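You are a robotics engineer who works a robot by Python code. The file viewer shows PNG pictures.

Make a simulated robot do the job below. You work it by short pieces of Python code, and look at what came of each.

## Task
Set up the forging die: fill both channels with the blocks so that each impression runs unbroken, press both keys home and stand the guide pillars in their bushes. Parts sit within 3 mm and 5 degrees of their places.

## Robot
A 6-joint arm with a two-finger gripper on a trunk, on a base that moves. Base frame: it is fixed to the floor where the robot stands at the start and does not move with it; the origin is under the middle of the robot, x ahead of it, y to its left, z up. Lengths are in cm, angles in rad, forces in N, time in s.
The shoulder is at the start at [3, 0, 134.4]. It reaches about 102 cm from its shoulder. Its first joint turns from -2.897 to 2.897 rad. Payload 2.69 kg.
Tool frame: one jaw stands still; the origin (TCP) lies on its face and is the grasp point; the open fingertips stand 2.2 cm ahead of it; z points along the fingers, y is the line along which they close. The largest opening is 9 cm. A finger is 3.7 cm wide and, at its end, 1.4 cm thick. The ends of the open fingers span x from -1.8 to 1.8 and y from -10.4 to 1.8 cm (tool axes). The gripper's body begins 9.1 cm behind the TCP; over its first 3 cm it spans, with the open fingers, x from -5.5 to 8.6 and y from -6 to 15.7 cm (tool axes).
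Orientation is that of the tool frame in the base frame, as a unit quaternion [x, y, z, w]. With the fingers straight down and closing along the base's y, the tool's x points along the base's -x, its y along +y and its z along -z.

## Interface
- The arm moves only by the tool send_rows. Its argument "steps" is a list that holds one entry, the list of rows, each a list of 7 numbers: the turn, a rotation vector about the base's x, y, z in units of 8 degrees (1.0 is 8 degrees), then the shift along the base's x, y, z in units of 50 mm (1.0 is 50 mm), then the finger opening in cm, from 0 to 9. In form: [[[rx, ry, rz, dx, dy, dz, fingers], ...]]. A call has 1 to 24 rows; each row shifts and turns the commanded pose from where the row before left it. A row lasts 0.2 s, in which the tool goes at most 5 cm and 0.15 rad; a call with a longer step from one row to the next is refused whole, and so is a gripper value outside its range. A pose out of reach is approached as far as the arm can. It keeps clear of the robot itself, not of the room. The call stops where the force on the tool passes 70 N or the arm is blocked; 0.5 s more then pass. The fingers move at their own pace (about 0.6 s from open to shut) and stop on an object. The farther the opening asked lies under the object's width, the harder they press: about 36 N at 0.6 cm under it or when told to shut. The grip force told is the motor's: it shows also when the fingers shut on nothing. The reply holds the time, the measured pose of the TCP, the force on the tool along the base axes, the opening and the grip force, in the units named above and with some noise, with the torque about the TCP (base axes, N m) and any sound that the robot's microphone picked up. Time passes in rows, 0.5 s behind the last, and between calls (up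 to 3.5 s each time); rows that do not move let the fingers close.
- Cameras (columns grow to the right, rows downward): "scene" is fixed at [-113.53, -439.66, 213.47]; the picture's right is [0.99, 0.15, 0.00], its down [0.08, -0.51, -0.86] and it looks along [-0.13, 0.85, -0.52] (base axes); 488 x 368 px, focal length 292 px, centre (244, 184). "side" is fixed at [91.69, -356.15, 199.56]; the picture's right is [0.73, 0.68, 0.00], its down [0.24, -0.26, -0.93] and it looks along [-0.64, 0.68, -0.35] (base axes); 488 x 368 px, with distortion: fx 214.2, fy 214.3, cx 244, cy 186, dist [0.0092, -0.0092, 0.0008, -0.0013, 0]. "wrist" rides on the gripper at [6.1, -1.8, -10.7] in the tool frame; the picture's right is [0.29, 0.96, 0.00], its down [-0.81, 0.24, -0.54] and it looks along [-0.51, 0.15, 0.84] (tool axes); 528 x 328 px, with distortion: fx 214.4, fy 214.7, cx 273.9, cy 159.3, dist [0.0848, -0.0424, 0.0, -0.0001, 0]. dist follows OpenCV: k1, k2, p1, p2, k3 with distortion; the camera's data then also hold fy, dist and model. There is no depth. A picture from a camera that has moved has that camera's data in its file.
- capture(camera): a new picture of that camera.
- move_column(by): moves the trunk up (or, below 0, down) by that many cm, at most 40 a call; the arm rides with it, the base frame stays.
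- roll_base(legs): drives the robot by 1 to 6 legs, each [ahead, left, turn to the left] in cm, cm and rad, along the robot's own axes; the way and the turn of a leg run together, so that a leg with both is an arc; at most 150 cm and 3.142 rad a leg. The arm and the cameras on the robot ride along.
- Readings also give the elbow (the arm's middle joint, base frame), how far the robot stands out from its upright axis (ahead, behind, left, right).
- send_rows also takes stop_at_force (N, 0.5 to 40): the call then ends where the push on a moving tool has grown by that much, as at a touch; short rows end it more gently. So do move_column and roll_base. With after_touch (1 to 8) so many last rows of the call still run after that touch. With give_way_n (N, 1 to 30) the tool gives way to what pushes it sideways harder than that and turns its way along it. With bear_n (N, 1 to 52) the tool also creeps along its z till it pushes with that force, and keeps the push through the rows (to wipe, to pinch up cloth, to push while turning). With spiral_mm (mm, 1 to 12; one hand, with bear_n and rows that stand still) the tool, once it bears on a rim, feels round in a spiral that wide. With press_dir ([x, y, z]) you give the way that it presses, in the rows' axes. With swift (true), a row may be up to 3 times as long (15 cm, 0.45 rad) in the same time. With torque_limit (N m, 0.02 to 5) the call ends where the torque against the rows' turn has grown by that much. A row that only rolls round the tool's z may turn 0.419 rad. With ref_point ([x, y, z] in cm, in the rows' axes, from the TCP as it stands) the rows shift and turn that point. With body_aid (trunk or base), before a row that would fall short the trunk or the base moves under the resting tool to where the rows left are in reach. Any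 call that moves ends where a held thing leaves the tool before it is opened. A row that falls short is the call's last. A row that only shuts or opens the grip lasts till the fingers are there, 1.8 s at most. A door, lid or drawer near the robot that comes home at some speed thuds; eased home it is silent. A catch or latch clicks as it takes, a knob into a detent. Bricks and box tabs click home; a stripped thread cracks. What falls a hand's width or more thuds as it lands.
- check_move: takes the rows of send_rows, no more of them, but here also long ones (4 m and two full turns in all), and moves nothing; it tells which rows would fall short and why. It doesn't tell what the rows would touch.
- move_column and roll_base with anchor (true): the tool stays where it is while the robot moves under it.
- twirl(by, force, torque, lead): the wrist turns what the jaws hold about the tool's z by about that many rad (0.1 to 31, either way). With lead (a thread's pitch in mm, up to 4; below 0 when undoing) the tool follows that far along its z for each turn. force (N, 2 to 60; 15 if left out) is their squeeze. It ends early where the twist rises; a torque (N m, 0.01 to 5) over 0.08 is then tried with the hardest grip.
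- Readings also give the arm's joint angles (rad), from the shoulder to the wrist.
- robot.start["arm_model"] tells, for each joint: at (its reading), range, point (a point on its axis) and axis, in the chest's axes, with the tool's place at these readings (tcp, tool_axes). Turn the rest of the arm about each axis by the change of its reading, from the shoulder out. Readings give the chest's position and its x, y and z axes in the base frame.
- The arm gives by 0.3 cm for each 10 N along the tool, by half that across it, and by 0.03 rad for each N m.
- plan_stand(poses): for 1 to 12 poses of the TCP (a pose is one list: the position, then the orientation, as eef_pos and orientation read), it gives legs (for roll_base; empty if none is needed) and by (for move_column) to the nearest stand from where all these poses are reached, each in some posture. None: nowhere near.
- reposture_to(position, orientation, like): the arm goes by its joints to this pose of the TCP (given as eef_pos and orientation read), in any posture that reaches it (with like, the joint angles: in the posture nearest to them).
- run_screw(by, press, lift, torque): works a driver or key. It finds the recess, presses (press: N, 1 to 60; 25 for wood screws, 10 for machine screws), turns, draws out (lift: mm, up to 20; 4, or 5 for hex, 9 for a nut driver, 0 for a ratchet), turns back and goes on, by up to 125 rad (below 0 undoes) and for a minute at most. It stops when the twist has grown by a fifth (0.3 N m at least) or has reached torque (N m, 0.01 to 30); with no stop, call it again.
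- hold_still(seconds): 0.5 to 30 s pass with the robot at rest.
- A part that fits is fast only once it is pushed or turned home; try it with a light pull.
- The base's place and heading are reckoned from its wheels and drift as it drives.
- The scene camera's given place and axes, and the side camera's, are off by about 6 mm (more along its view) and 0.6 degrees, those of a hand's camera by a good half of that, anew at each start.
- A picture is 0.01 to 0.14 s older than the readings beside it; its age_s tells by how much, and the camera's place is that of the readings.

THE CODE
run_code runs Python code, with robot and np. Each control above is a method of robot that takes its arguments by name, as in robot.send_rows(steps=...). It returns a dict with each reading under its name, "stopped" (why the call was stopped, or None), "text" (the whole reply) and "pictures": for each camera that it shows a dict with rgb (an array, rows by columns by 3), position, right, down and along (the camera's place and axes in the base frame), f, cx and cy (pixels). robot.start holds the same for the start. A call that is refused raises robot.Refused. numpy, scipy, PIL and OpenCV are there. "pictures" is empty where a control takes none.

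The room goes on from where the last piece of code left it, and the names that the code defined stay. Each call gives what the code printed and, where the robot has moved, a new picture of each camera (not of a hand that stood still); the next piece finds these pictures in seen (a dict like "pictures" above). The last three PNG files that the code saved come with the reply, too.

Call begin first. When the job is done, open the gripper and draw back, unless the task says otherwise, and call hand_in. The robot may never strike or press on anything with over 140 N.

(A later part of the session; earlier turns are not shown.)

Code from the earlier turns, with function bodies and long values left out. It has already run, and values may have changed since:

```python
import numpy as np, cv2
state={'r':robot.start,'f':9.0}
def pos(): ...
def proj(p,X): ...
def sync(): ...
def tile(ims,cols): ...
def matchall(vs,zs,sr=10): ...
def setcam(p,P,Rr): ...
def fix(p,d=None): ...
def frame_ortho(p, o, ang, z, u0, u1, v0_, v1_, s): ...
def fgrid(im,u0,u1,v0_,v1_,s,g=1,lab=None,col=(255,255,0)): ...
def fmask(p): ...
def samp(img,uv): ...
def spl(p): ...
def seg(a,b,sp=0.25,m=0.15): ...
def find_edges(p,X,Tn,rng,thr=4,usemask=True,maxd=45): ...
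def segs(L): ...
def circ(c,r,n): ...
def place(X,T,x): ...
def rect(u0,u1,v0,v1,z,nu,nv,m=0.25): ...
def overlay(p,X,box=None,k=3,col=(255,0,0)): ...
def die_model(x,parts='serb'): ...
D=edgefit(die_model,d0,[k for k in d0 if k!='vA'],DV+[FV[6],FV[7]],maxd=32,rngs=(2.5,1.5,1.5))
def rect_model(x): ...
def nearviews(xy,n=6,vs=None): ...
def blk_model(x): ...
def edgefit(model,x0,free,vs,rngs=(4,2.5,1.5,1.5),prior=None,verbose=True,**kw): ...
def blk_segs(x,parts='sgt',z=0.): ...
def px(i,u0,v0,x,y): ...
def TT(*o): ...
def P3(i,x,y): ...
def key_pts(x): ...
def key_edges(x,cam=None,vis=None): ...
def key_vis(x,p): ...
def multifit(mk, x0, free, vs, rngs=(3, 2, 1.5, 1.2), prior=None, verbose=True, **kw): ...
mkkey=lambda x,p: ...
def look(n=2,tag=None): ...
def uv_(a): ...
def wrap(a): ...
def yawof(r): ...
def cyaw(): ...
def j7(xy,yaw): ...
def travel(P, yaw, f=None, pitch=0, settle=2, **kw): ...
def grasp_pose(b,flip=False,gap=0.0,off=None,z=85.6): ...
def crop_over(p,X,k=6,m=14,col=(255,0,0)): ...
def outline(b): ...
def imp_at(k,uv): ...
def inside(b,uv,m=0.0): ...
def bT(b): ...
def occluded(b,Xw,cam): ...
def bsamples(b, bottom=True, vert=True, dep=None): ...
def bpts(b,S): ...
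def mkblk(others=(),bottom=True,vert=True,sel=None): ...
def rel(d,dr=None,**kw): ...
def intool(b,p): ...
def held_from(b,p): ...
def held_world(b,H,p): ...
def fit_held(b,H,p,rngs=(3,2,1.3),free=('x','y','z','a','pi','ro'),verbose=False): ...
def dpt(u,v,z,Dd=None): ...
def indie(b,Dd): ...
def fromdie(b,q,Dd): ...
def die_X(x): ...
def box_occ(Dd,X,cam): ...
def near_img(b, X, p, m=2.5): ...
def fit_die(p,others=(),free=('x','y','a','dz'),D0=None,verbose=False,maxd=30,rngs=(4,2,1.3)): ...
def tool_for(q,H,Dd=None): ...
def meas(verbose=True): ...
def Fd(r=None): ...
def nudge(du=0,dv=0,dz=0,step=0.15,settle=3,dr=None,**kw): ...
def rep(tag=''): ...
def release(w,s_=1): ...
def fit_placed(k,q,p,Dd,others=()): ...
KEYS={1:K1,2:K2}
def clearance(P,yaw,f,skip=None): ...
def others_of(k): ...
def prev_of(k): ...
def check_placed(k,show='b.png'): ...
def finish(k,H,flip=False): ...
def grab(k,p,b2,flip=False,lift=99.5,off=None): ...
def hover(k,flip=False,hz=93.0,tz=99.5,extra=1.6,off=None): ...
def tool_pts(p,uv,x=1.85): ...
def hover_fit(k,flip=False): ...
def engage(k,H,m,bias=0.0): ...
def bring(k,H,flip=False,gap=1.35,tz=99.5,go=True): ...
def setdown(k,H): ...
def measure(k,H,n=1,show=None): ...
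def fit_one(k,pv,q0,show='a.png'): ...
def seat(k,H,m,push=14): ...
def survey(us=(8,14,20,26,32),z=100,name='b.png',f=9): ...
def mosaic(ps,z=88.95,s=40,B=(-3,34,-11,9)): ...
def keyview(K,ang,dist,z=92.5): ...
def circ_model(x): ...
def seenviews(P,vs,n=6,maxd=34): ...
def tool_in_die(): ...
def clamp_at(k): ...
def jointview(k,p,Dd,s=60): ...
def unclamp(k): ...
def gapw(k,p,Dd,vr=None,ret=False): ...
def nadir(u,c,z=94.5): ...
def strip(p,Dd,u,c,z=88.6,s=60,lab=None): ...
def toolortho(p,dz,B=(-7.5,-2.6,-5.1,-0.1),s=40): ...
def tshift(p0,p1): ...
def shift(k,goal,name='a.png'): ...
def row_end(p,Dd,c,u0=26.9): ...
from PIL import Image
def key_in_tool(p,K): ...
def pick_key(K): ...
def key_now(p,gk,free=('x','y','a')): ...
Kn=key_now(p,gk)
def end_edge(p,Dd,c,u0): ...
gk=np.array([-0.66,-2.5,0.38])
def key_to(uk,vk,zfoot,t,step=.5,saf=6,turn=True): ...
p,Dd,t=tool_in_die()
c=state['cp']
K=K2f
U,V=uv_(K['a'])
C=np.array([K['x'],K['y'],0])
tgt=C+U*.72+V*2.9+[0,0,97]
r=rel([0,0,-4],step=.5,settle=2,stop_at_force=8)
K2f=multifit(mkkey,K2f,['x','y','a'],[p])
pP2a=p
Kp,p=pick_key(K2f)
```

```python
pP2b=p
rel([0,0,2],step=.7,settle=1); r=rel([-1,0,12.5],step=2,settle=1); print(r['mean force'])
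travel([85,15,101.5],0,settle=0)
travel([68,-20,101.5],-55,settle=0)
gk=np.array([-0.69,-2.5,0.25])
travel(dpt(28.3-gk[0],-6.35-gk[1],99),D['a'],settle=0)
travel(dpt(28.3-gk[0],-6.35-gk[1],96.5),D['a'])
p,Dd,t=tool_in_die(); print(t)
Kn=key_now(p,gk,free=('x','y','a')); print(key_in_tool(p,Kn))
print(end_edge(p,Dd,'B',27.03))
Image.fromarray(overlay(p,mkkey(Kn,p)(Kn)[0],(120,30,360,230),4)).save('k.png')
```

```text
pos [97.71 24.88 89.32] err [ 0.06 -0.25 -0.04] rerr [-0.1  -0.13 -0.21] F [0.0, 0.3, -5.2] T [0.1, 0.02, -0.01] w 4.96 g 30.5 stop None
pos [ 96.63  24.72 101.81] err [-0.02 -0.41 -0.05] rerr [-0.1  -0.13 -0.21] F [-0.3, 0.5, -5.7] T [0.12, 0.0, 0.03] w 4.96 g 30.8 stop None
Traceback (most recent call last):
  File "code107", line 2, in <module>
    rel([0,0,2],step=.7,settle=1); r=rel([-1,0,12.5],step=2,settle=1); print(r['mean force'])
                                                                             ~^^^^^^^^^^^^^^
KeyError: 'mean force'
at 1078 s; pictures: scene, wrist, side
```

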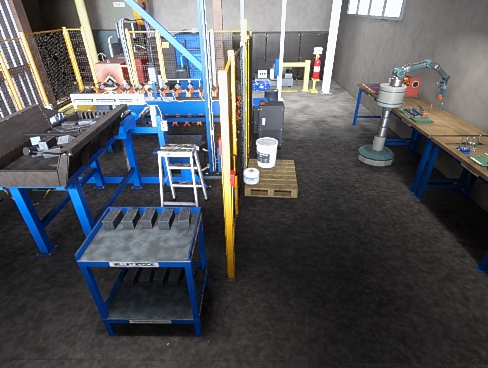

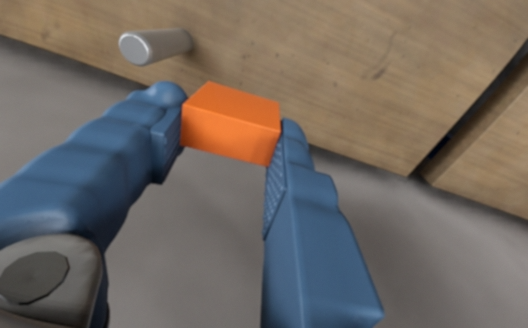

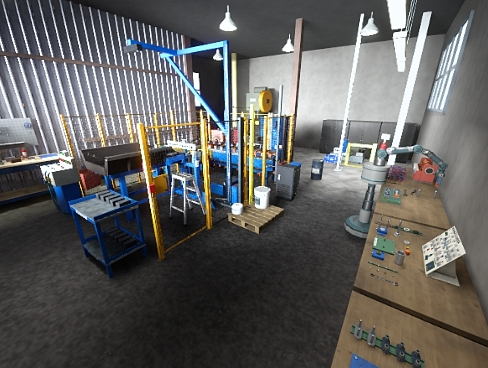

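```python
pP2c=look(n=2)
travel([85,15,101.5],0,settle=0)
travel([68,-20,101.5],-55,settle=0)
gk=np.array([-0.69,-2.5,0.25])
travel(dpt(28.3-gk[0],-6.35-gk[1],99),D['a'],settle=0)
travel(dpt(28.3-gk[0],-6.35-gk[1],96.5),D['a'])
p,Dd,t=tool_in_die(); print(t)
Kn=key_now(p,gk,free=('x','y','a')); print(key_in_tool(p,Kn))
print(end_edge(p,Dd,'B',27.03))
Image.fromarray(overlay(p,mkkey(Kn,p)(Kn)[0],(120,30,360,230),4)).save('k.png')
```

```text
[29.02 -3.91 96.56 -0.15]
{'x': 50.66, 'y': -32.56, 'a': -81.4, '_med': 0.26, '_n': 36}
[-0.61 -2.54  0.25  0.38]
27.021051535073433
at 1086 s; pictures: scene, wrist, side, k.png
```

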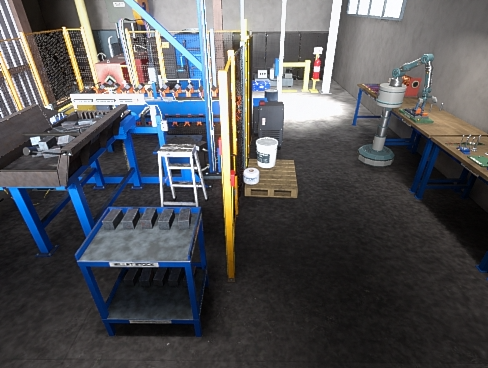

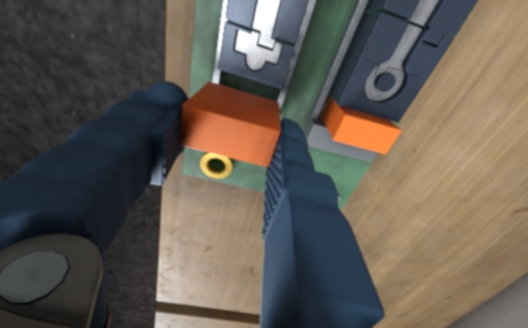

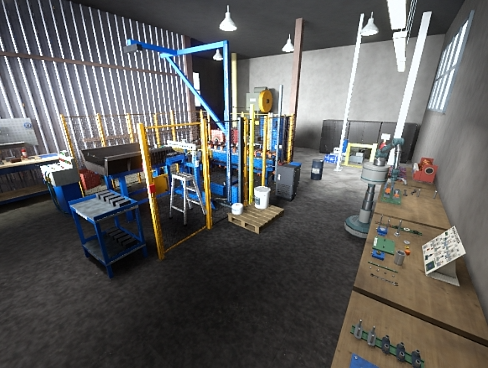

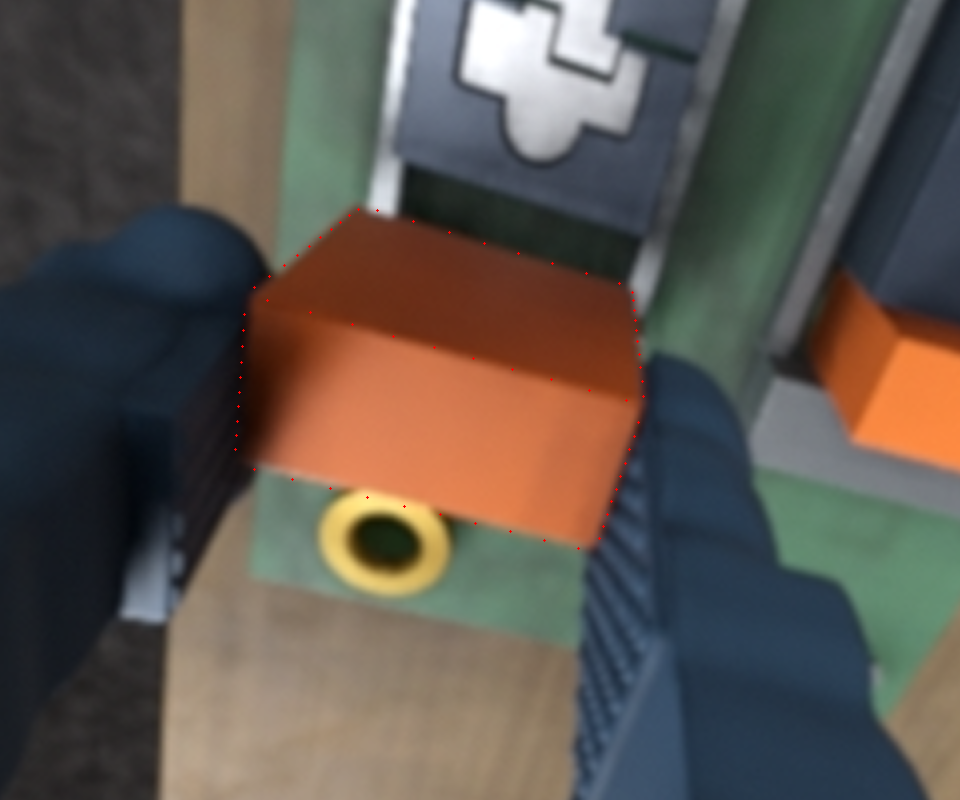

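```python
gk=np.array([-0.66,-2.5,0.35])
p,Dd,t=key_to(28.35,-6.36,89.6,t)
p,Dd,t=key_to(28.33,-6.36,88.1,t,step=.3)
```

```text
key u,v,foot [28.4  -6.19 89.54] ang -0.12 F [ 1.12  0.04 -5.3 ] None
key u,v,foot [28.31 -6.42 88.11] ang -0.09 F [ 0.06 -0.31 -5.3 ] None
at 1089 s; pictures: scene, wrist, side
```

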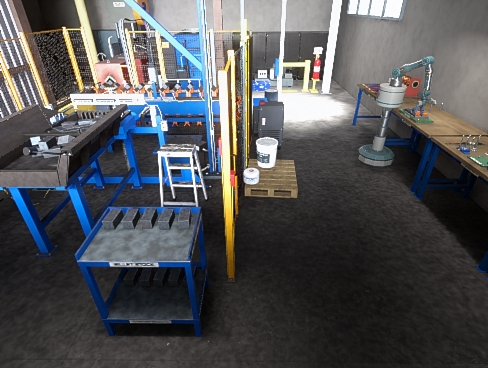

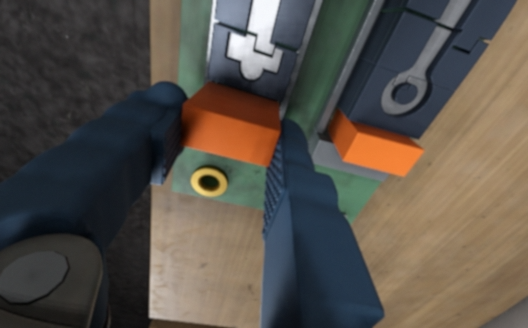

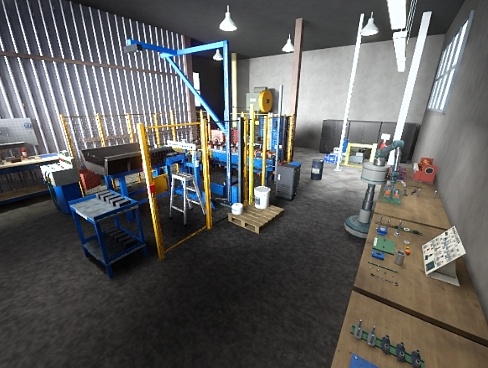

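```python
p,Dd,t=key_to(28.29,-6.39,87.0,t,step=.25)
if Fd()[2]<-2: p,Dd,t=key_to(28.28,-6.37,86.3,t,step=.25)
if Fd()[2]<-2: p,Dd,t=key_to(28.28,-6.37,85.7,t,step=.2)
```

```text
key u,v,foot [28.28 -6.45 87.17] ang -0.03 F [-1.29  0.19 -3.2 ] stopped in row 6: the force on the tool changed by as much as was asked; the commanded pose now lies on the row's line, as far along as the tool got
key u,v,foot [28.23 -6.38 86.3 ] ang -0.04 F [ 0.15 -1.03 -5.8 ] None
key u,v,foot [28.21 -6.35 85.74] ang -0.1 F [-3.38  0.4  -4.5 ] None
at 1093 s; pictures: scene, wrist, side
```

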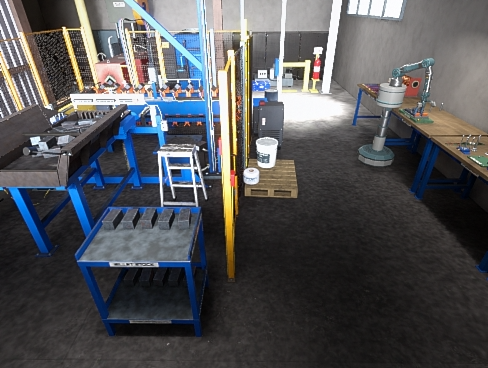

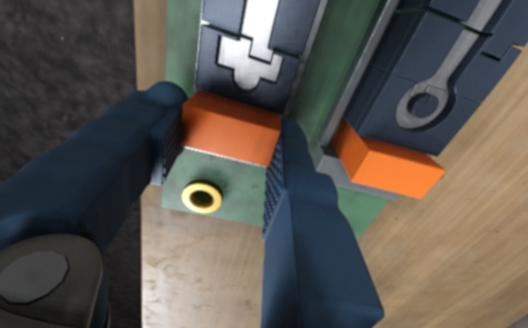

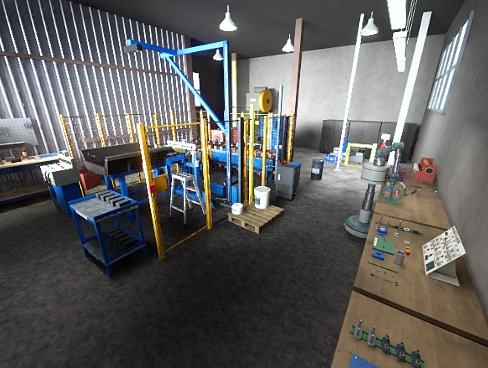

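```python
for i in range(9):
    r=nudge(0,0,-0.2,step=.1,settle=3)
    F=Fd(); print(pos()[2].round(2),F,r['width'])
    if F[2]>9: break
p,Dd,t=tool_in_die(); print((t[:3]+gk-[0,0,5.6]).round(2))
```

```text
90.82 [-4.7  -0.32 -4.4 ] 4.96
90.6 [-3.82  0.16 -4.2 ] 4.96
90.42 [-3.69  0.34 -3.8 ] 4.96
['heard: snap']
90.36 [-8.61  1.27  5.2 ] 4.96
90.35 [-8.79  1.39  9.2 ] 4.96
[28.13 -6.35 85.15]
at 1098 s; pictures: scene, wrist, side
```

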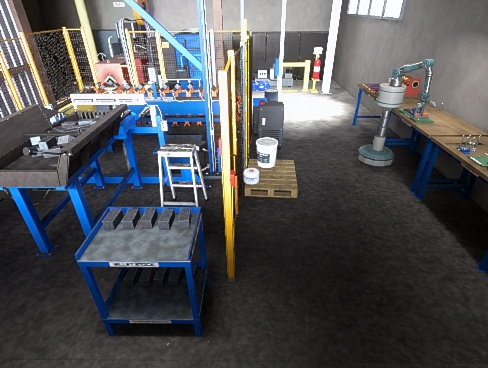

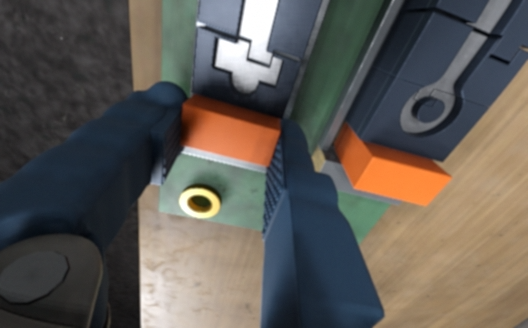

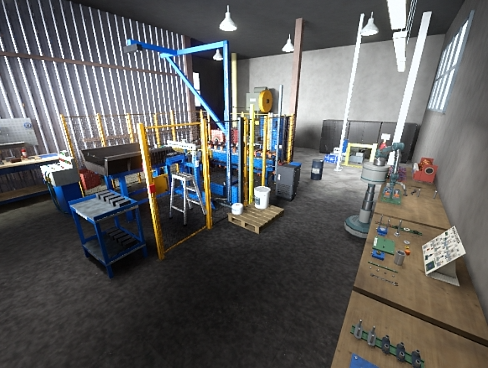

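```python
nudge(-0.14,0,0,step=.07,settle=3); print(Fd())
for i in range(3):
    r=nudge(0,0,-0.15,step=.1,settle=3); F=Fd(); print('push',pos()[2].round(2),F)
    if F[2]>14: break
n=0
for i in range(10):
    r=nudge(0,0,0.15,step=.1,settle=3); F=Fd(); print('pull',pos()[2].round(2),F)
    if F[2]<-9 or pos()[2]>90.7: break
```

```text
[-6.42 -0.37  8.4 ]
push 90.35 [-2.99 -1.08 11.1 ]
push 90.35 [-4.13 -0.6  15.9 ]
pull 90.35 [-4.05 -0.72 11.7 ]
pull 90.35 [-6.56 -0.65  8.5 ]
pull 90.35 [-2.76  0.51  3.1 ]
pull 90.35 [-2.15  0.52  0.  ]
pull 90.35 [-0.24 -0.27 -5.3 ]
pull 90.35 [-0.07  0.92 -8.6 ]
pull 90.37 [  0.3    1.37 -14.4 ]
at 1109 s; pictures: scene, wrist, side
```

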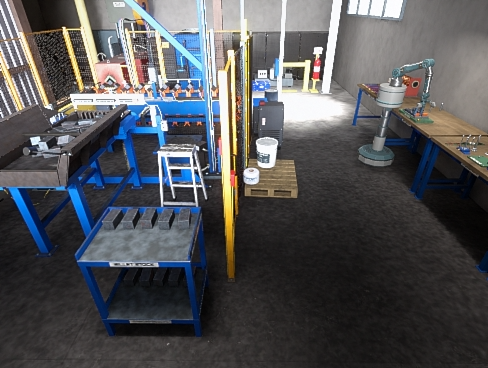

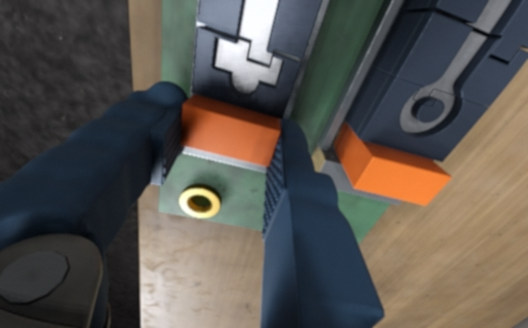

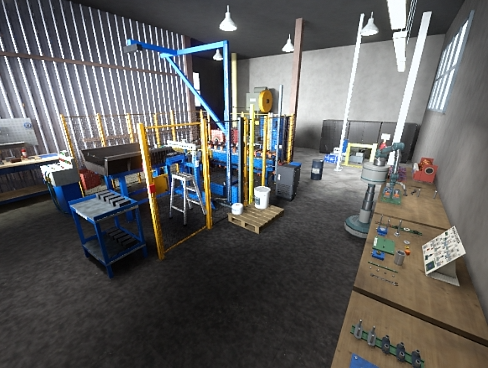

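```python
nudge(0,0,-0.5,step=.15,settle=3); print(Fd())
state['f']=6.2; nudge(settle=3); nudge(0,0.35,0,step=.35,settle=1); nudge(0,0,5,step=1.5,settle=1); sync()
vs=[]
for (u,v) in ((29,-3),(34,2),(36,-5)):
    travel(dpt(u,v,95.5),D['a'],f=8); p=look(n=3); Dd=fit_die(p,maxd=36); vs.append((p,Dd))
def topm(x,Dd):
    w=2.5;t_=1.2;z=x['z']+Dd['dz'];u=x['u'];v=x['v']
    c=[(u-t_,v-w,z),(u+t_,v-w,z),(u+t_,v+w,z),(u-t_,v+w,z)]
    return place(*segs([(c[i],c[(i+1)%4],12,.2) for i in range(4)]),Dd)
for p,Dd in vs: p['Dd']=Dd
for v0 in (4.1,-6.36):
    x=multifit(lambda x,p:(lambda y:topm(y,p['Dd'])),dict(u=28.23,v=v0,z=90.6),['u','v','z'],[p for p,_ in vs])
```

```text
[-0.41 -0.04  1.2 ]
{'u': 28.28, 'v': 4.07, 'z': 90.47, '_med': 0.24, '_n': 140}
{'u': 28.26, 'v': -6.39, 'z': 90.43, '_med': 0.26, '_n': 71}
at 1117 s; pictures: scene, wrist, side
```

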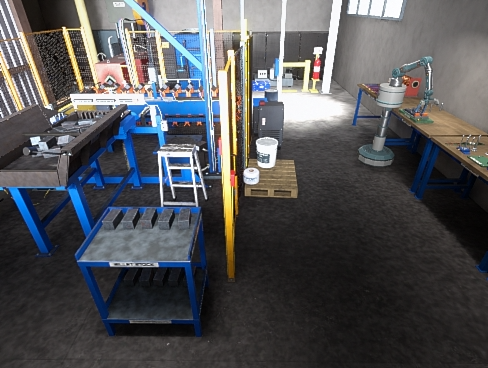

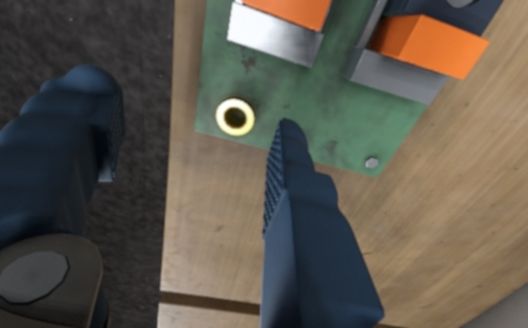

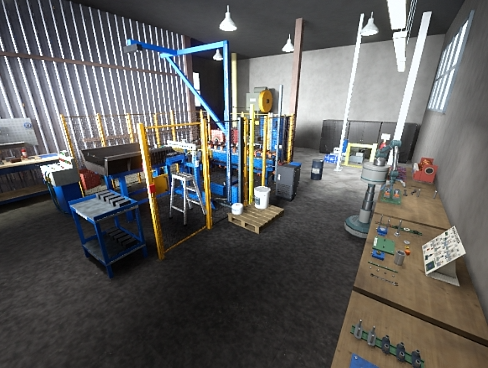

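```python
B2v=[]
for (u,v,z) in ((43.0,-6.0,93),(42.5,-6.0,88.5),(38.6,-6.6,90)):
    if z==90: travel(dpt(42.5,-6.0,90),D['a'],f=8,settle=0)
    travel(dpt(u,v,z),D['a'],f=8); p=look(n=4); B2v.append(p)
c=dpt(38.58,-8.19,85.64)
ims=[]
for p in B2v:
    uv=proj(p,c[None])[0]; print(uv); x0=int(uv[0])-45; y0=max(0,int(uv[1])-45)
    ims.append(cv2.resize(p['rgb'][y0:y0+90,x0:x0+90],None,fx=5,fy=5,interpolation=cv2.INTER_CUBIC))
Image.fromarray(tile(ims,3)).save('b2.png')
```

```text
[261.23  47.36]
[254.93  63.8 ]
[252.45 121.08]
at 1120 s; pictures: scene, wrist, side, b2.png
```

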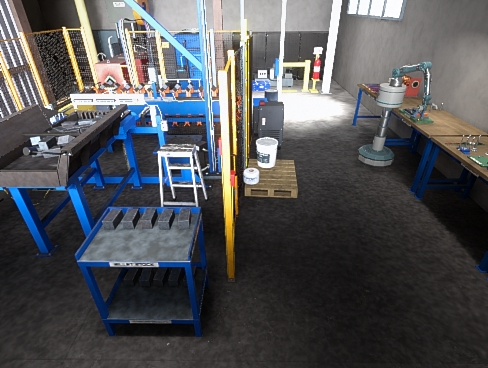

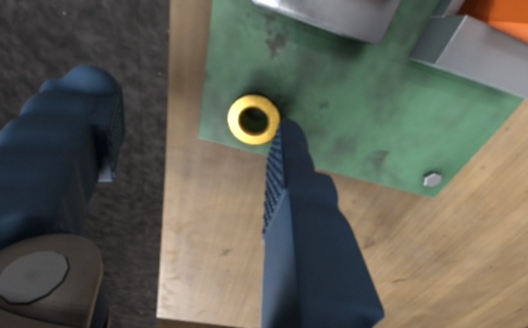

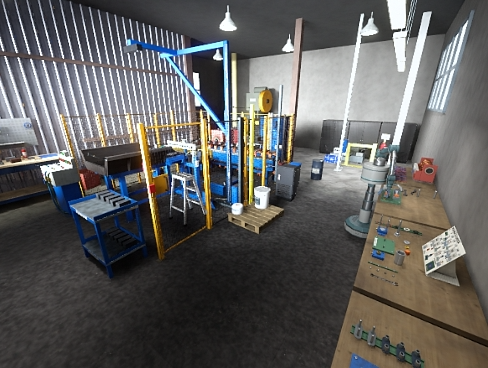

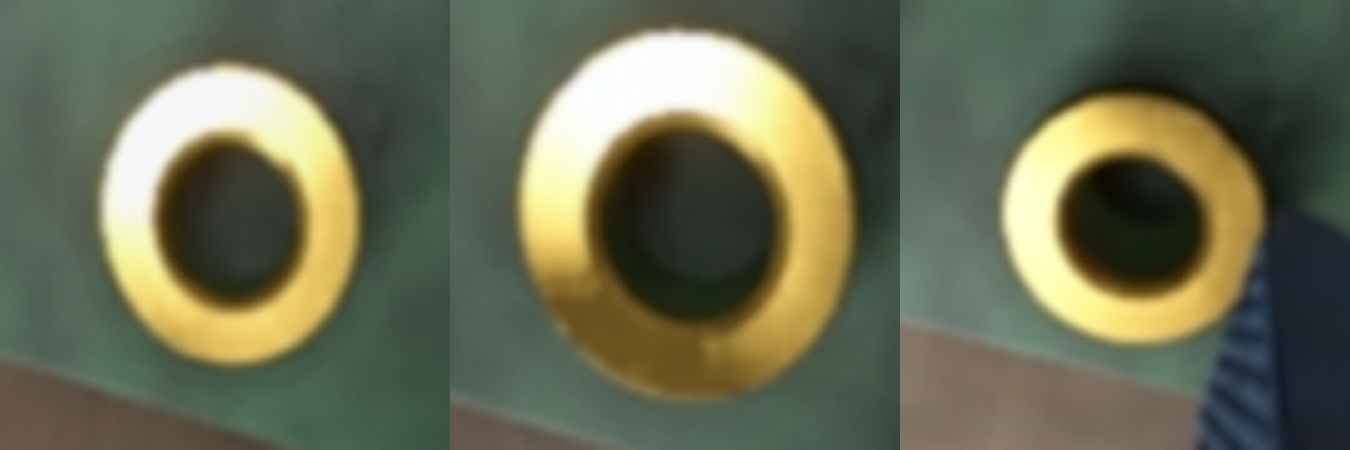

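```python
c=dpt(38.58,-8.19,85.64)
xo=edgefit(circ_model,dict(x=c[0],y=c[1],z=85.64,r=1.9),['x','y','z','r'],B2v[:2]+[vs[2][0],vs[1][0]],rngs=(4,2,1.3))
for p in B2v:
    a=edgefit(circ_model,dict(x=c[0],y=c[1],z=85.64,r=1.9),['x','y','r'],[p],rngs=(4,2,1.3))
    b=edgefit(circ_model,dict(x=a['x'],y=a['y'],z=85.64,r=1.1),['x','y','r'],[p],rngs=(3,2,1.3))
ims=[]
for p in B2v:
    a=edgefit(circ_model,dict(x=c[0],y=c[1],z=85.64,r=1.9),['x','y','r'],[p],rngs=(4,2,1.3),verbose=False)
    im=frame_ortho(p,(a['x'],a['y']),D['a'],85.64,-2.2,2.2,-2.2,2.2,100)[:440,:440]
    im=(255*(im/255.)**0.7).astype(np.uint8)
    ims.append(fgrid(im,-2.2,2.2,-2.2,2.2,100))
Image.fromarray(tile(ims,3)).save('b2.png')
```

```text
{'x': 50.45, 'y': -42.86, 'z': 85.68, 'r': 1.88, '_med': 0.22, '_n': 116}
{'x': 50.39, 'y': -42.84, 'r': 1.9, '_med': 0.07, '_n': 31}
{'x': 50.4, 'y': -42.84, 'r': 1.15, '_med': 0.06, '_n': 29}
{'x': 50.45, 'y': -42.87, 'r': 1.88, '_med': 0.11, '_n': 31}
{'x': 50.45, 'y': -42.88, 'r': 1.18, '_med': 0.06, '_n': 24}
{'x': 50.46, 'y': -42.86, 'r': 1.9, '_med': 0.1, '_n': 26}
{'x': 50.45, 'y': -42.9, 'r': 1.13, '_med': 0.13, '_n': 31}
at 1120 s; pictures: b2.png
```

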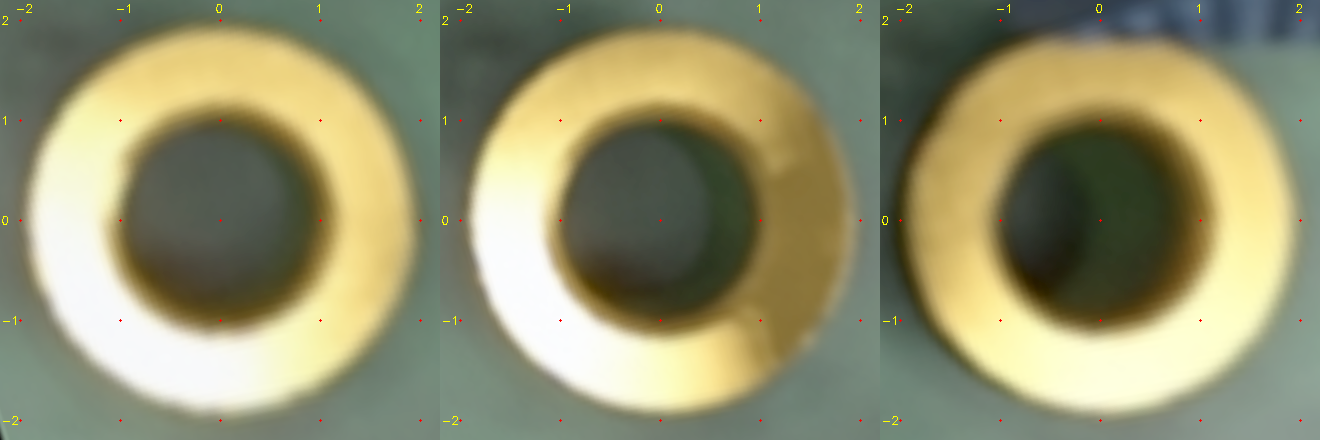

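```python
BU2=np.array([50.45,-42.87])
c=state['cp']; travel([c[0],c[1],99.5],cyaw(),settle=0)
travel([62,-18,99.5],-60,f=8,settle=0)
P1v=[]
for P,yaw in (((76,-2,100),-20),((79,8,100),0),((85.5,6.5,98.5),0)):
    travel(P,yaw,f=8); P1v.append(look(n=3))
Image.fromarray(tile([p['rgb'] for p in P1v]+[pP2c['rgb']],2)).save('p1.png')
```

```text
at 1128 s; pictures: scene, wrist, side, p1.png
```

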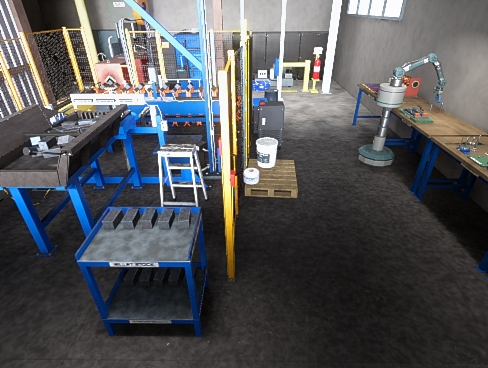

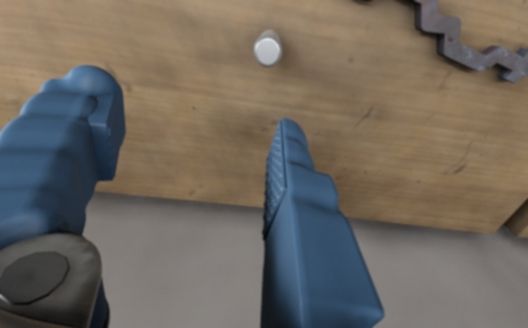

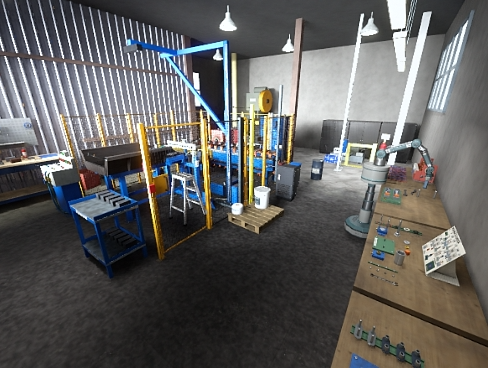

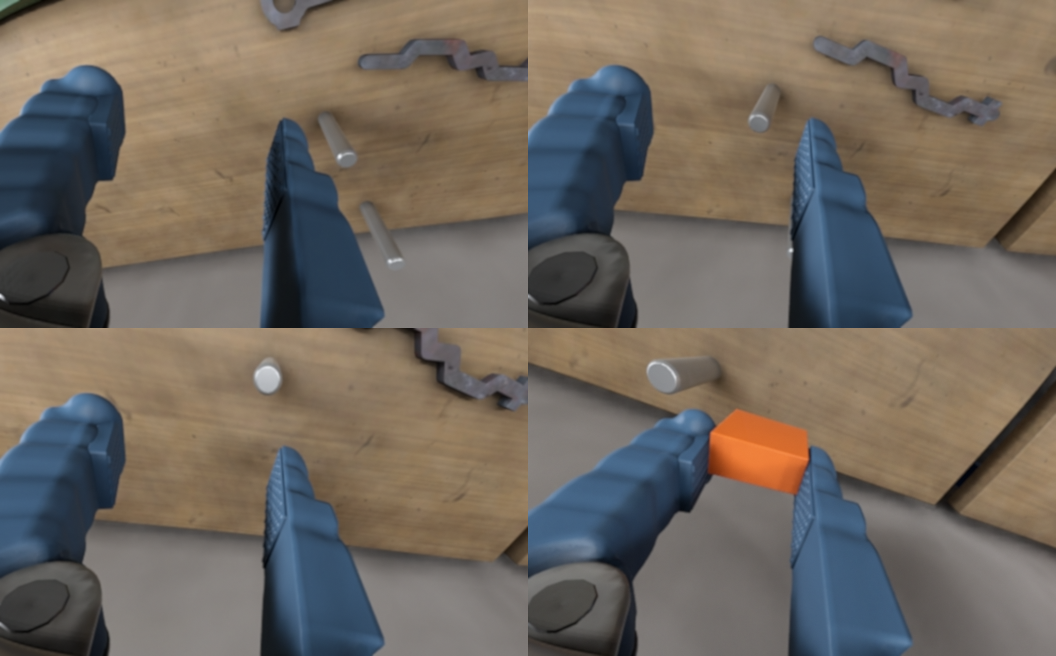

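```python
def cyl_model(x,p,zb=None,top=True,zr=None):
    c=np.array([x['x'],x['y']]); cam=p['position'][:2]; d=cam-c; L=np.linalg.norm(d); a0=np.arctan2(d[1],d[0]); r=x['r']
    X=[];T=[]; zb=x.get('zb',81.92); zt=x['z']
    tx,ty=x.get('tx',0),x.get('ty',0)
    if L>r*1.5:
        al=np.arccos(r/L)
        z0,z1=zr or (zb+.6,zt-.5)
        for s_ in (1,-1):
            for z in np.linspace(z0,z1,14):
                X.append([c[0]+r*np.cos(a0+s_*al)+tx*(zt-z),c[1]+r*np.sin(a0+s_*al)+ty*(zt-z),z]); T.append([0,0,1.])
    if top:
        for a in np.linspace(a0+1.8,a0+2*np.pi-1.8,12):
            X.append([c[0]+(r-.1)*np.cos(a),c[1]+(r-.1)*np.sin(a),zt-.06]); T.append([-np.sin(a),np.cos(a),0])
    return np.array(X),np.array(T)
mkc=lambda x,p:(lambda y:cyl_model(y,p))
P1=multifit(mkc,dict(x=80.85,y=4.8,z=92.7,r=1.0),['x','y','z','r'],P1v[:2]+[P1v[2]],rngs=(4,3,2,1.3))
P2=multifit(mkc,dict(x=98.2,y=13.1,z=92.7,r=1.25),['x','y','z','r'],[pP2a,pP2c,P1v[0]],rngs=(5,3,2,1.3))
ims=[]
for Pp,ps in ((P1,P1v),(P2,[pP2a,pP2c,P1v[0]])):
    for p in ps:
        X=cyl_model(Pp,p)[0]; uv=proj(p,X); m=((uv.min(0)+uv.max(0))/2).astype(int); x0=int(np.clip(m[0]-80,0,368)); y0=int(np.clip(m[1]-50,0,228))
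        ims.append(overlay(p,X,(x0,y0,x0+160,y0+100),3))
Image.fromarray(tile(ims,3)).save('p1.png')
```

```text
{'x': 81.0, 'y': 4.71, 'z': 92.85, 'r': 0.97, '_med': 0.34, '_n': 115}
{'x': 98.22, 'y': 13.02, 'z': 92.78, 'r': 1.22, '_med': 0.18, '_n': 87}
at 1128 s; pictures: p1.png
```

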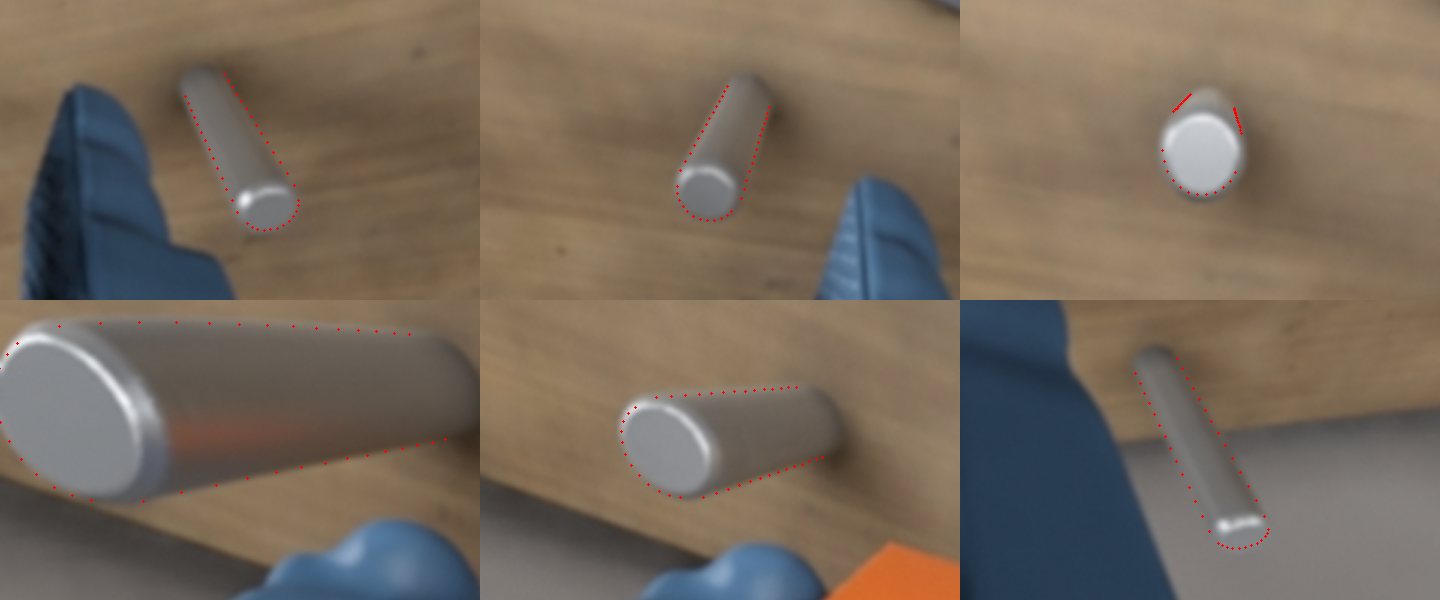

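```python
def pil_in_tool(p,P):
    U,V=uv_(yawof(p['TR'])); d=np.array([P['x'],P['y'],P['z']])-p['TP']; return np.array([d@U,d@V,d[2]])
P1['r']=1.0; P1['z']=92.9
yw=-45; U,V=uv_(yw); C=np.array([P1['x'],P1['y'],0])
travel(C+V*(1.0+1.0)+[0,0,98.5],yw,f=4.6,settle=0)
travel(C+V*(1.0+1.0)+[0,0,96.0],yw,f=4.6)
p=look(n=3); P1b=multifit(mkc,P1,['x','y'],[p],rngs=(4,2,1.3)); print(pil_in_tool(p,P1b))
Image.fromarray(overlay(p,cyl_model(P1b,p)[0],(160,40,360,200),4)).save('k.png')
```

```text
{'x': 81.07, 'y': 4.8, '_med': 0.23, '_n': 27}
[ 0.02 -1.79 -3.19]
at 1131 s; pictures: scene, wrist, side, k.png
```

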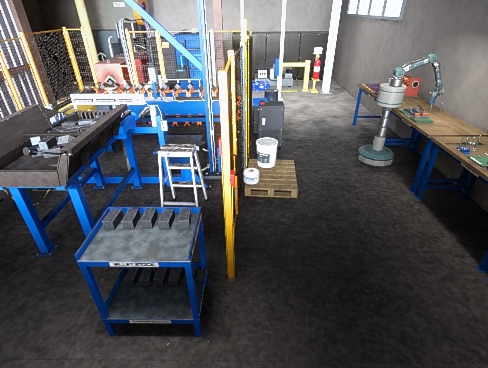

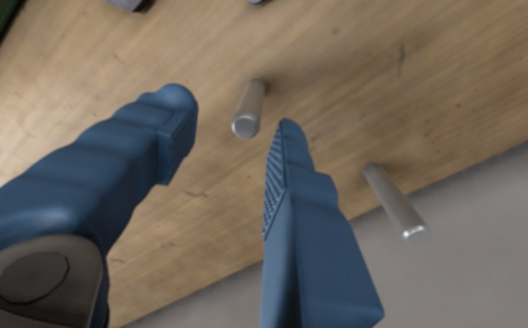

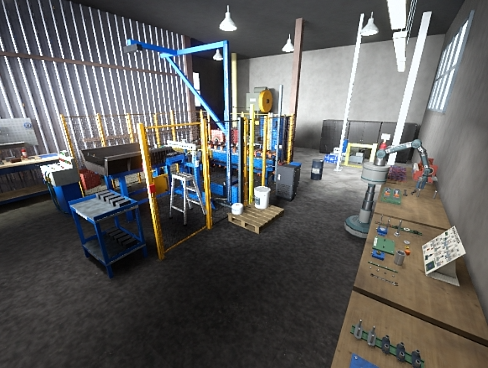

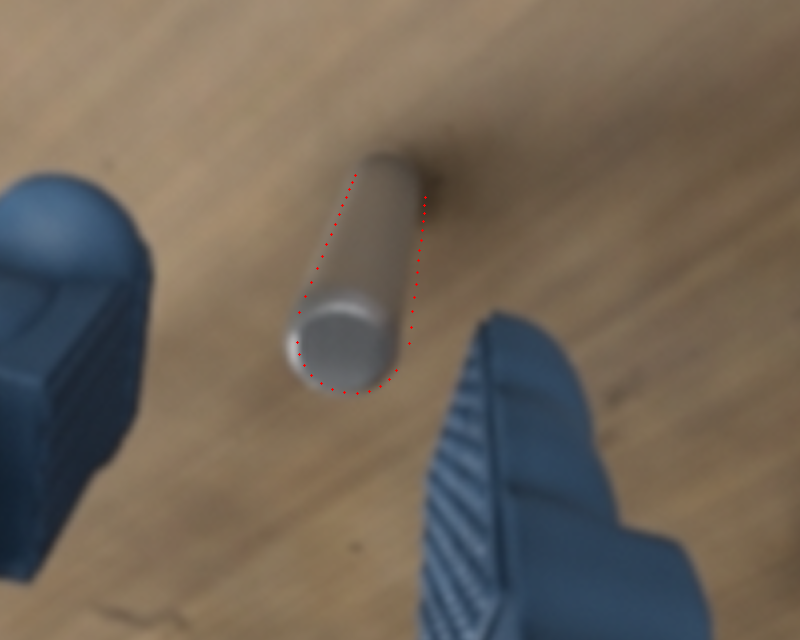

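```python
r=rel([0,0,-5.4],step=.7,settle=2,stop_at_force=4); print(r['stopped'])
p=look(n=4); pP1g=p
P1c=dict(P1); X=cyl_model(P1c,p)[0]
Image.fromarray(overlay(p,np.vstack([X,circ((P1c['x'],P1c['y'],92.9),.8,24)[0]]),(130,60,330,260),4)).save('k.png'); print(pil_in_tool(p,P1c))
```

```text
pos [82.17  6.28 90.56] err [-0.24  0.16 -0.04] rerr [0.   0.   0.08] F [-0.4, -0.3, -0.3] T [0.0, -0.01, -0.02] w 4.56 g 0.1 stop None
None
[ 0.22 -1.96  2.33]
at 1134 s; pictures: scene, wrist, side, k.png
```

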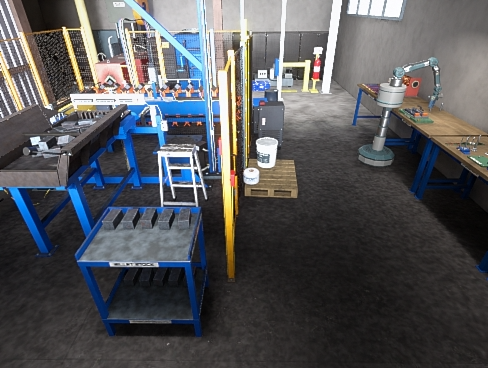

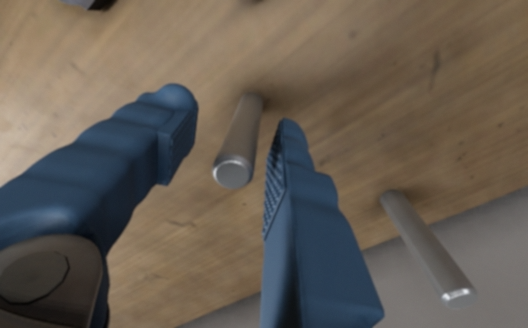

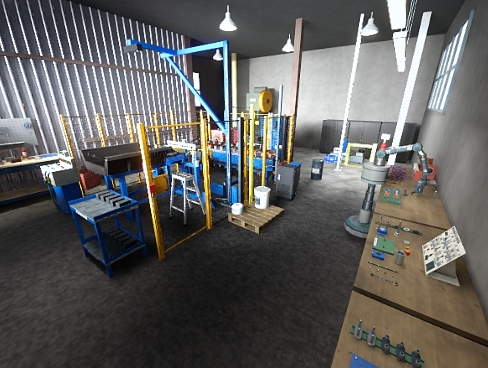

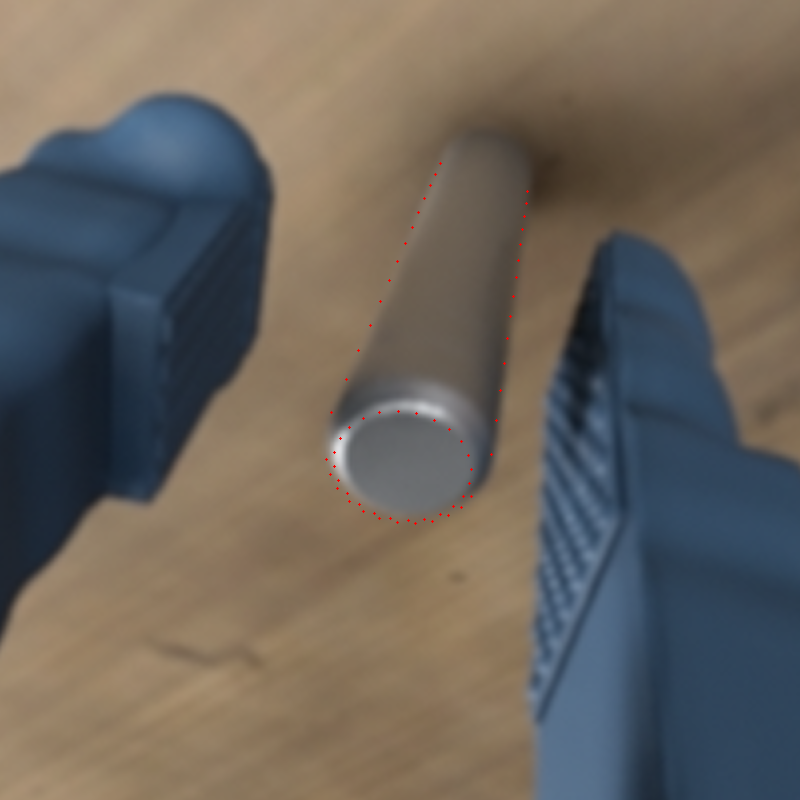

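```python
U,V=uv_(yw)
rel(U*0.16-V*0.83,step=.2,settle=3)
p=look(n=2); print(pil_in_tool(p,P1))
state['f']=2.6; rel([0,0,0],settle=3)
state['f']=1.1; r=rel([0,0,0],settle=5)
p=look(n=3); print(pil_in_tool(p,P1))
Image.fromarray(overlay(p,np.vstack([cyl_model(P1,p)[0],circ((P1['x'],P1['y'],92.9),.8,24)[0]]),(150,60,350,260),4)).save('k.png')
```

```text
pos [81.84  5.31 90.69] err [-0.1  -0.11  0.09] rerr [ 0.06 -0.15  0.08] F [0.7, -0.1, 0.8] T [0.04, -0.03, 0.01] w 4.56 g 0.1 stop None
[-0.18 -1.09  2.23]
pos [81.9   5.45 90.69] err [-0.04  0.03  0.09] rerr [0.   0.   0.08] F [-0.6, 0.0, -0.9] T [0.03, -0.02, -0.02] w 2.57 g 0.1 stop None
pos [81.89  5.42 90.66] err [-0.05 -0.    0.06] rerr [-0.06  0.15  0.08] F [-1.6, -1.0, -0.7] T [-0.04, 0.05, -0.03] w 1.9 g 30.4 stop None
[-0.19 -1.17  2.25]
at 1139 s; pictures: scene, wrist, side, k.png
```

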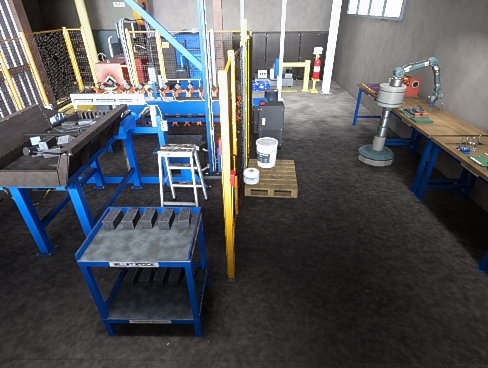

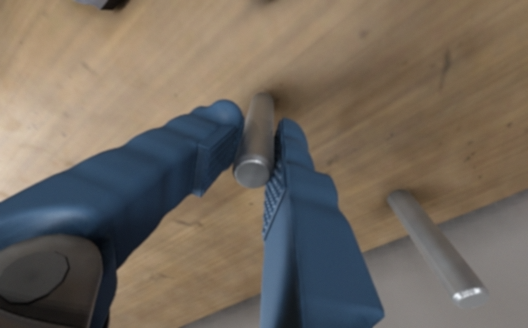

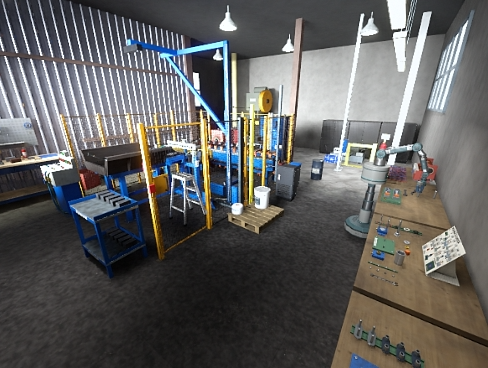

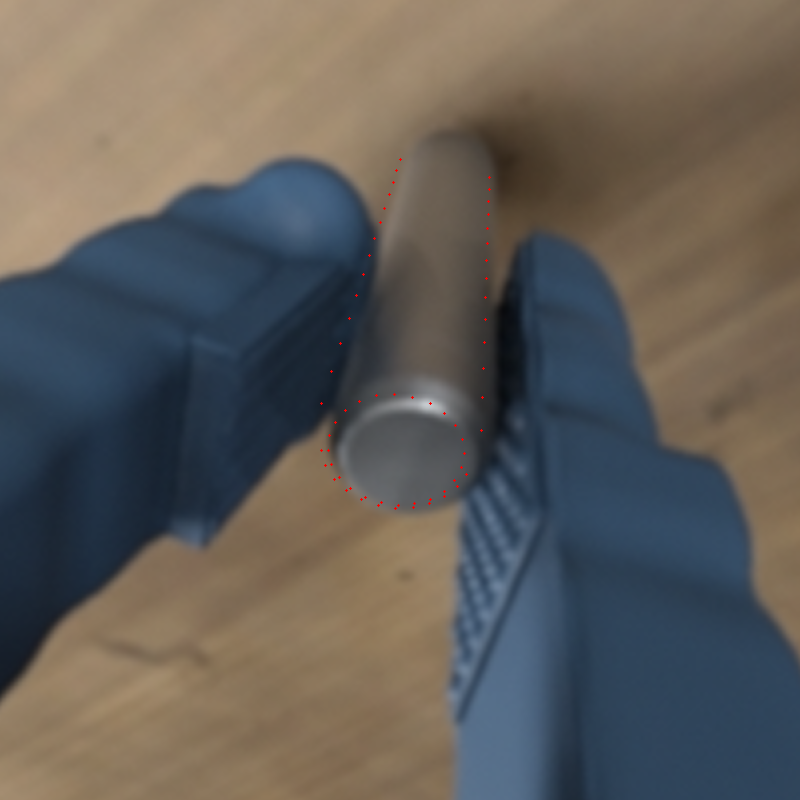

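```python
rel([0,0,2],step=.5,settle=1); rel([0,0,10],step=2,settle=1)
gp=np.array([-0.12,-1.0,2.25-11])   # foot centre relative to TCP (u,v,z)
travel([68,-22,102.7],-65,settle=0)
U,V=uv_(D['a']); T=np.r_[BU2,0]-U*gp[0]-V*gp[1]
travel(T+[0,0,102.7],D['a'],settle=0)
travel(T+[0,0,97.5],D['a'],settle=3)
p=look(n=4); pH=p
def held(p,gp,r,tx=0,ty=0):
    U,V=uv_(yawof(p['TR'])); c=p['TP']+U*gp[0]+V*gp[1]
    return dict(x=c[0],y=c[1],z=p['TP'][2]+gp[2]+11,zb=p['TP'][2]+gp[2],r=r,tx=tx,ty=ty)
H=held(p,gp,1.0)
Image.fromarray(overlay(p,np.vstack([cyl_model(H,p)[0],circ((H['x'],H['y'],H['z']),.8,24)[0],circ((H['x'],H['y'],H['zb']),1,24)[0],circ((*BU2,85.66),1.9,36)[0]]),(190,50,320,200),6)).save('k.png')
```

```text
pos [81.88  5.39 92.73] err [-0.06 -0.03  0.13] rerr [0.   0.   0.08] F [-0.7, 0.1, -2.9] T [0.0, -0.02, 0.01] w 1.9 g 30.5 stop None
pos [ 81.97   5.49 102.76] err [0.03 0.07 0.16] rerr [0.   0.   0.08] F [0.0, 0.0, -2.9] T [0.02, 0.0, 0.01] w 1.9 g 30.7 stop None
at 1147 s; pictures: scene, wrist, side, k.png
```

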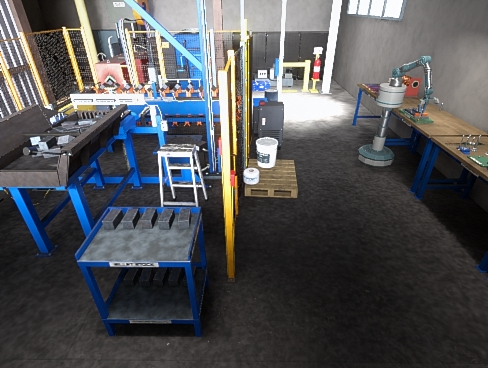

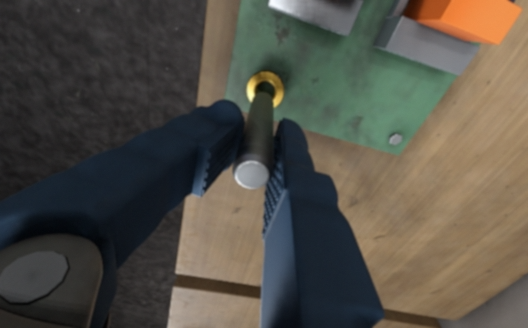

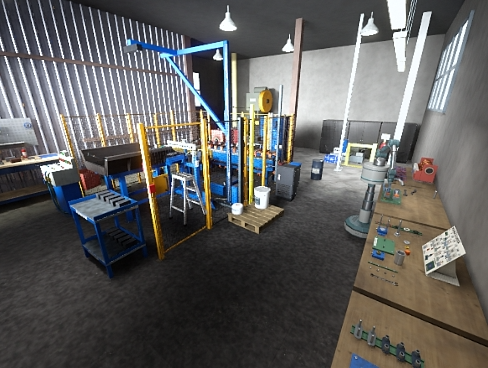

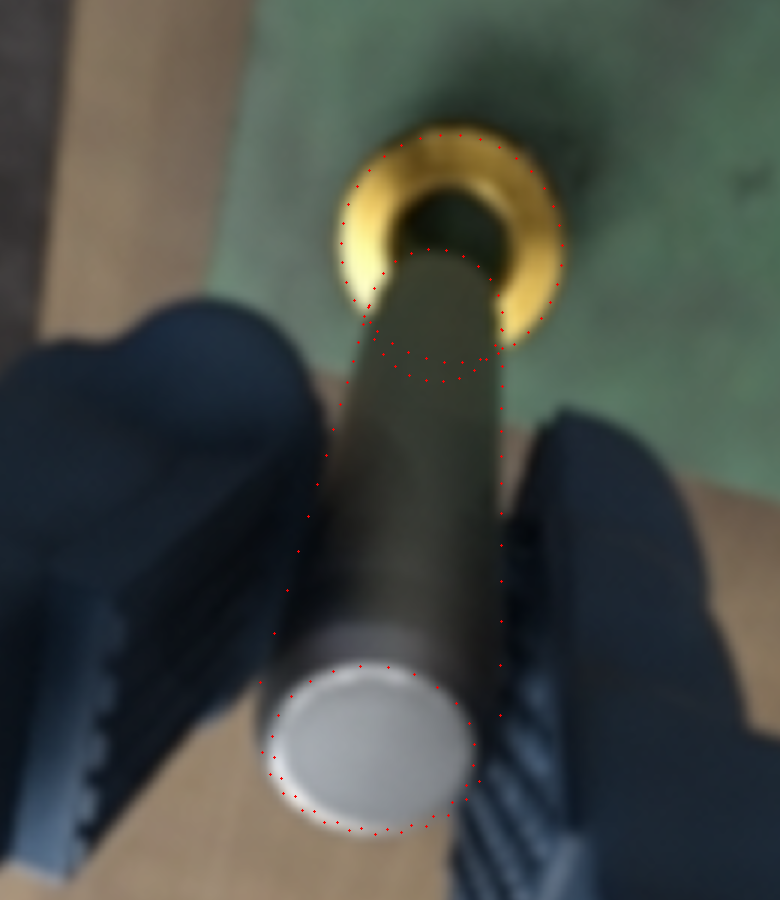

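```python
def bush_fit(p,c,r,half=2.0):
    d=p['position'][:2]-c; a0=np.arctan2(d[1],d[0])
    def m(x):
        a=a0+np.linspace(-half,half,30); return np.c_[x['x']+x['r']*np.cos(a),x['y']+x['r']*np.sin(a),0*a+85.66],np.c_[-np.sin(a),np.cos(a),0*a]
    return edgefit(m,dict(x=c[0],y=c[1],r=r),['x','y','r'],[p],rngs=(3,2,1.3),verbose=False)
def pil_err(c,rb,rp,save=True,half=2.0):
    p=look(n=3); b=bush_fit(p,c,rb,half); H=held(p,gp,rp); U,V=uv_(D['a'])
    e=np.array([b['x']-H['x'],b['y']-H['y'],0]); print('bush',round(b['x'],2),round(b['y'],2),'r',round(b['r'],2),'need du,dv',(e@U).round(2),(e@V).round(2),'foot z',H['zb'].round(2),'F',Fd())
    if save: Image.fromarray(overlay(p,np.vstack([cyl_model(H,p)[0],circ((H['x'],H['y'],H['z']),rp-.2,24)[0],circ((H['x'],H['y'],H['zb']),rp,24)[0],circ((b['x'],b['y'],85.66),b['r'],36)[0]]),(190,50,320,200),6)).save('k.png')
    return e,H
e,H=pil_err(BU2,1.9,1.0,save=False)
rel(e+[0,0,86.3-H['zb']],step=.4,settle=3,stop_at_force=5)
e,H=pil_err(BU2,1.9,1.0)
```

```text
bush 50.41 -42.79 r 1.89 need du,dv -0.16 0.09 foot z 88.98 F [-0.33 -0.15 -2.7 ]
pos [ 51.45 -42.79  94.84] err [-0.07 -0.12  0.02] rerr [-0.07 -0.09  0.23] F [-0.8, 0.3, -3.0] T [-0.03, -0.02, -0.01] w 1.9 g 30.2 stop None
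bush 50.44 -42.88 r 1.89 need du,dv 0.07 -0.02 foot z 86.12 F [-0.41 -0.75 -3.  ]
at 1149 s; pictures: scene, wrist, side, k.png
```

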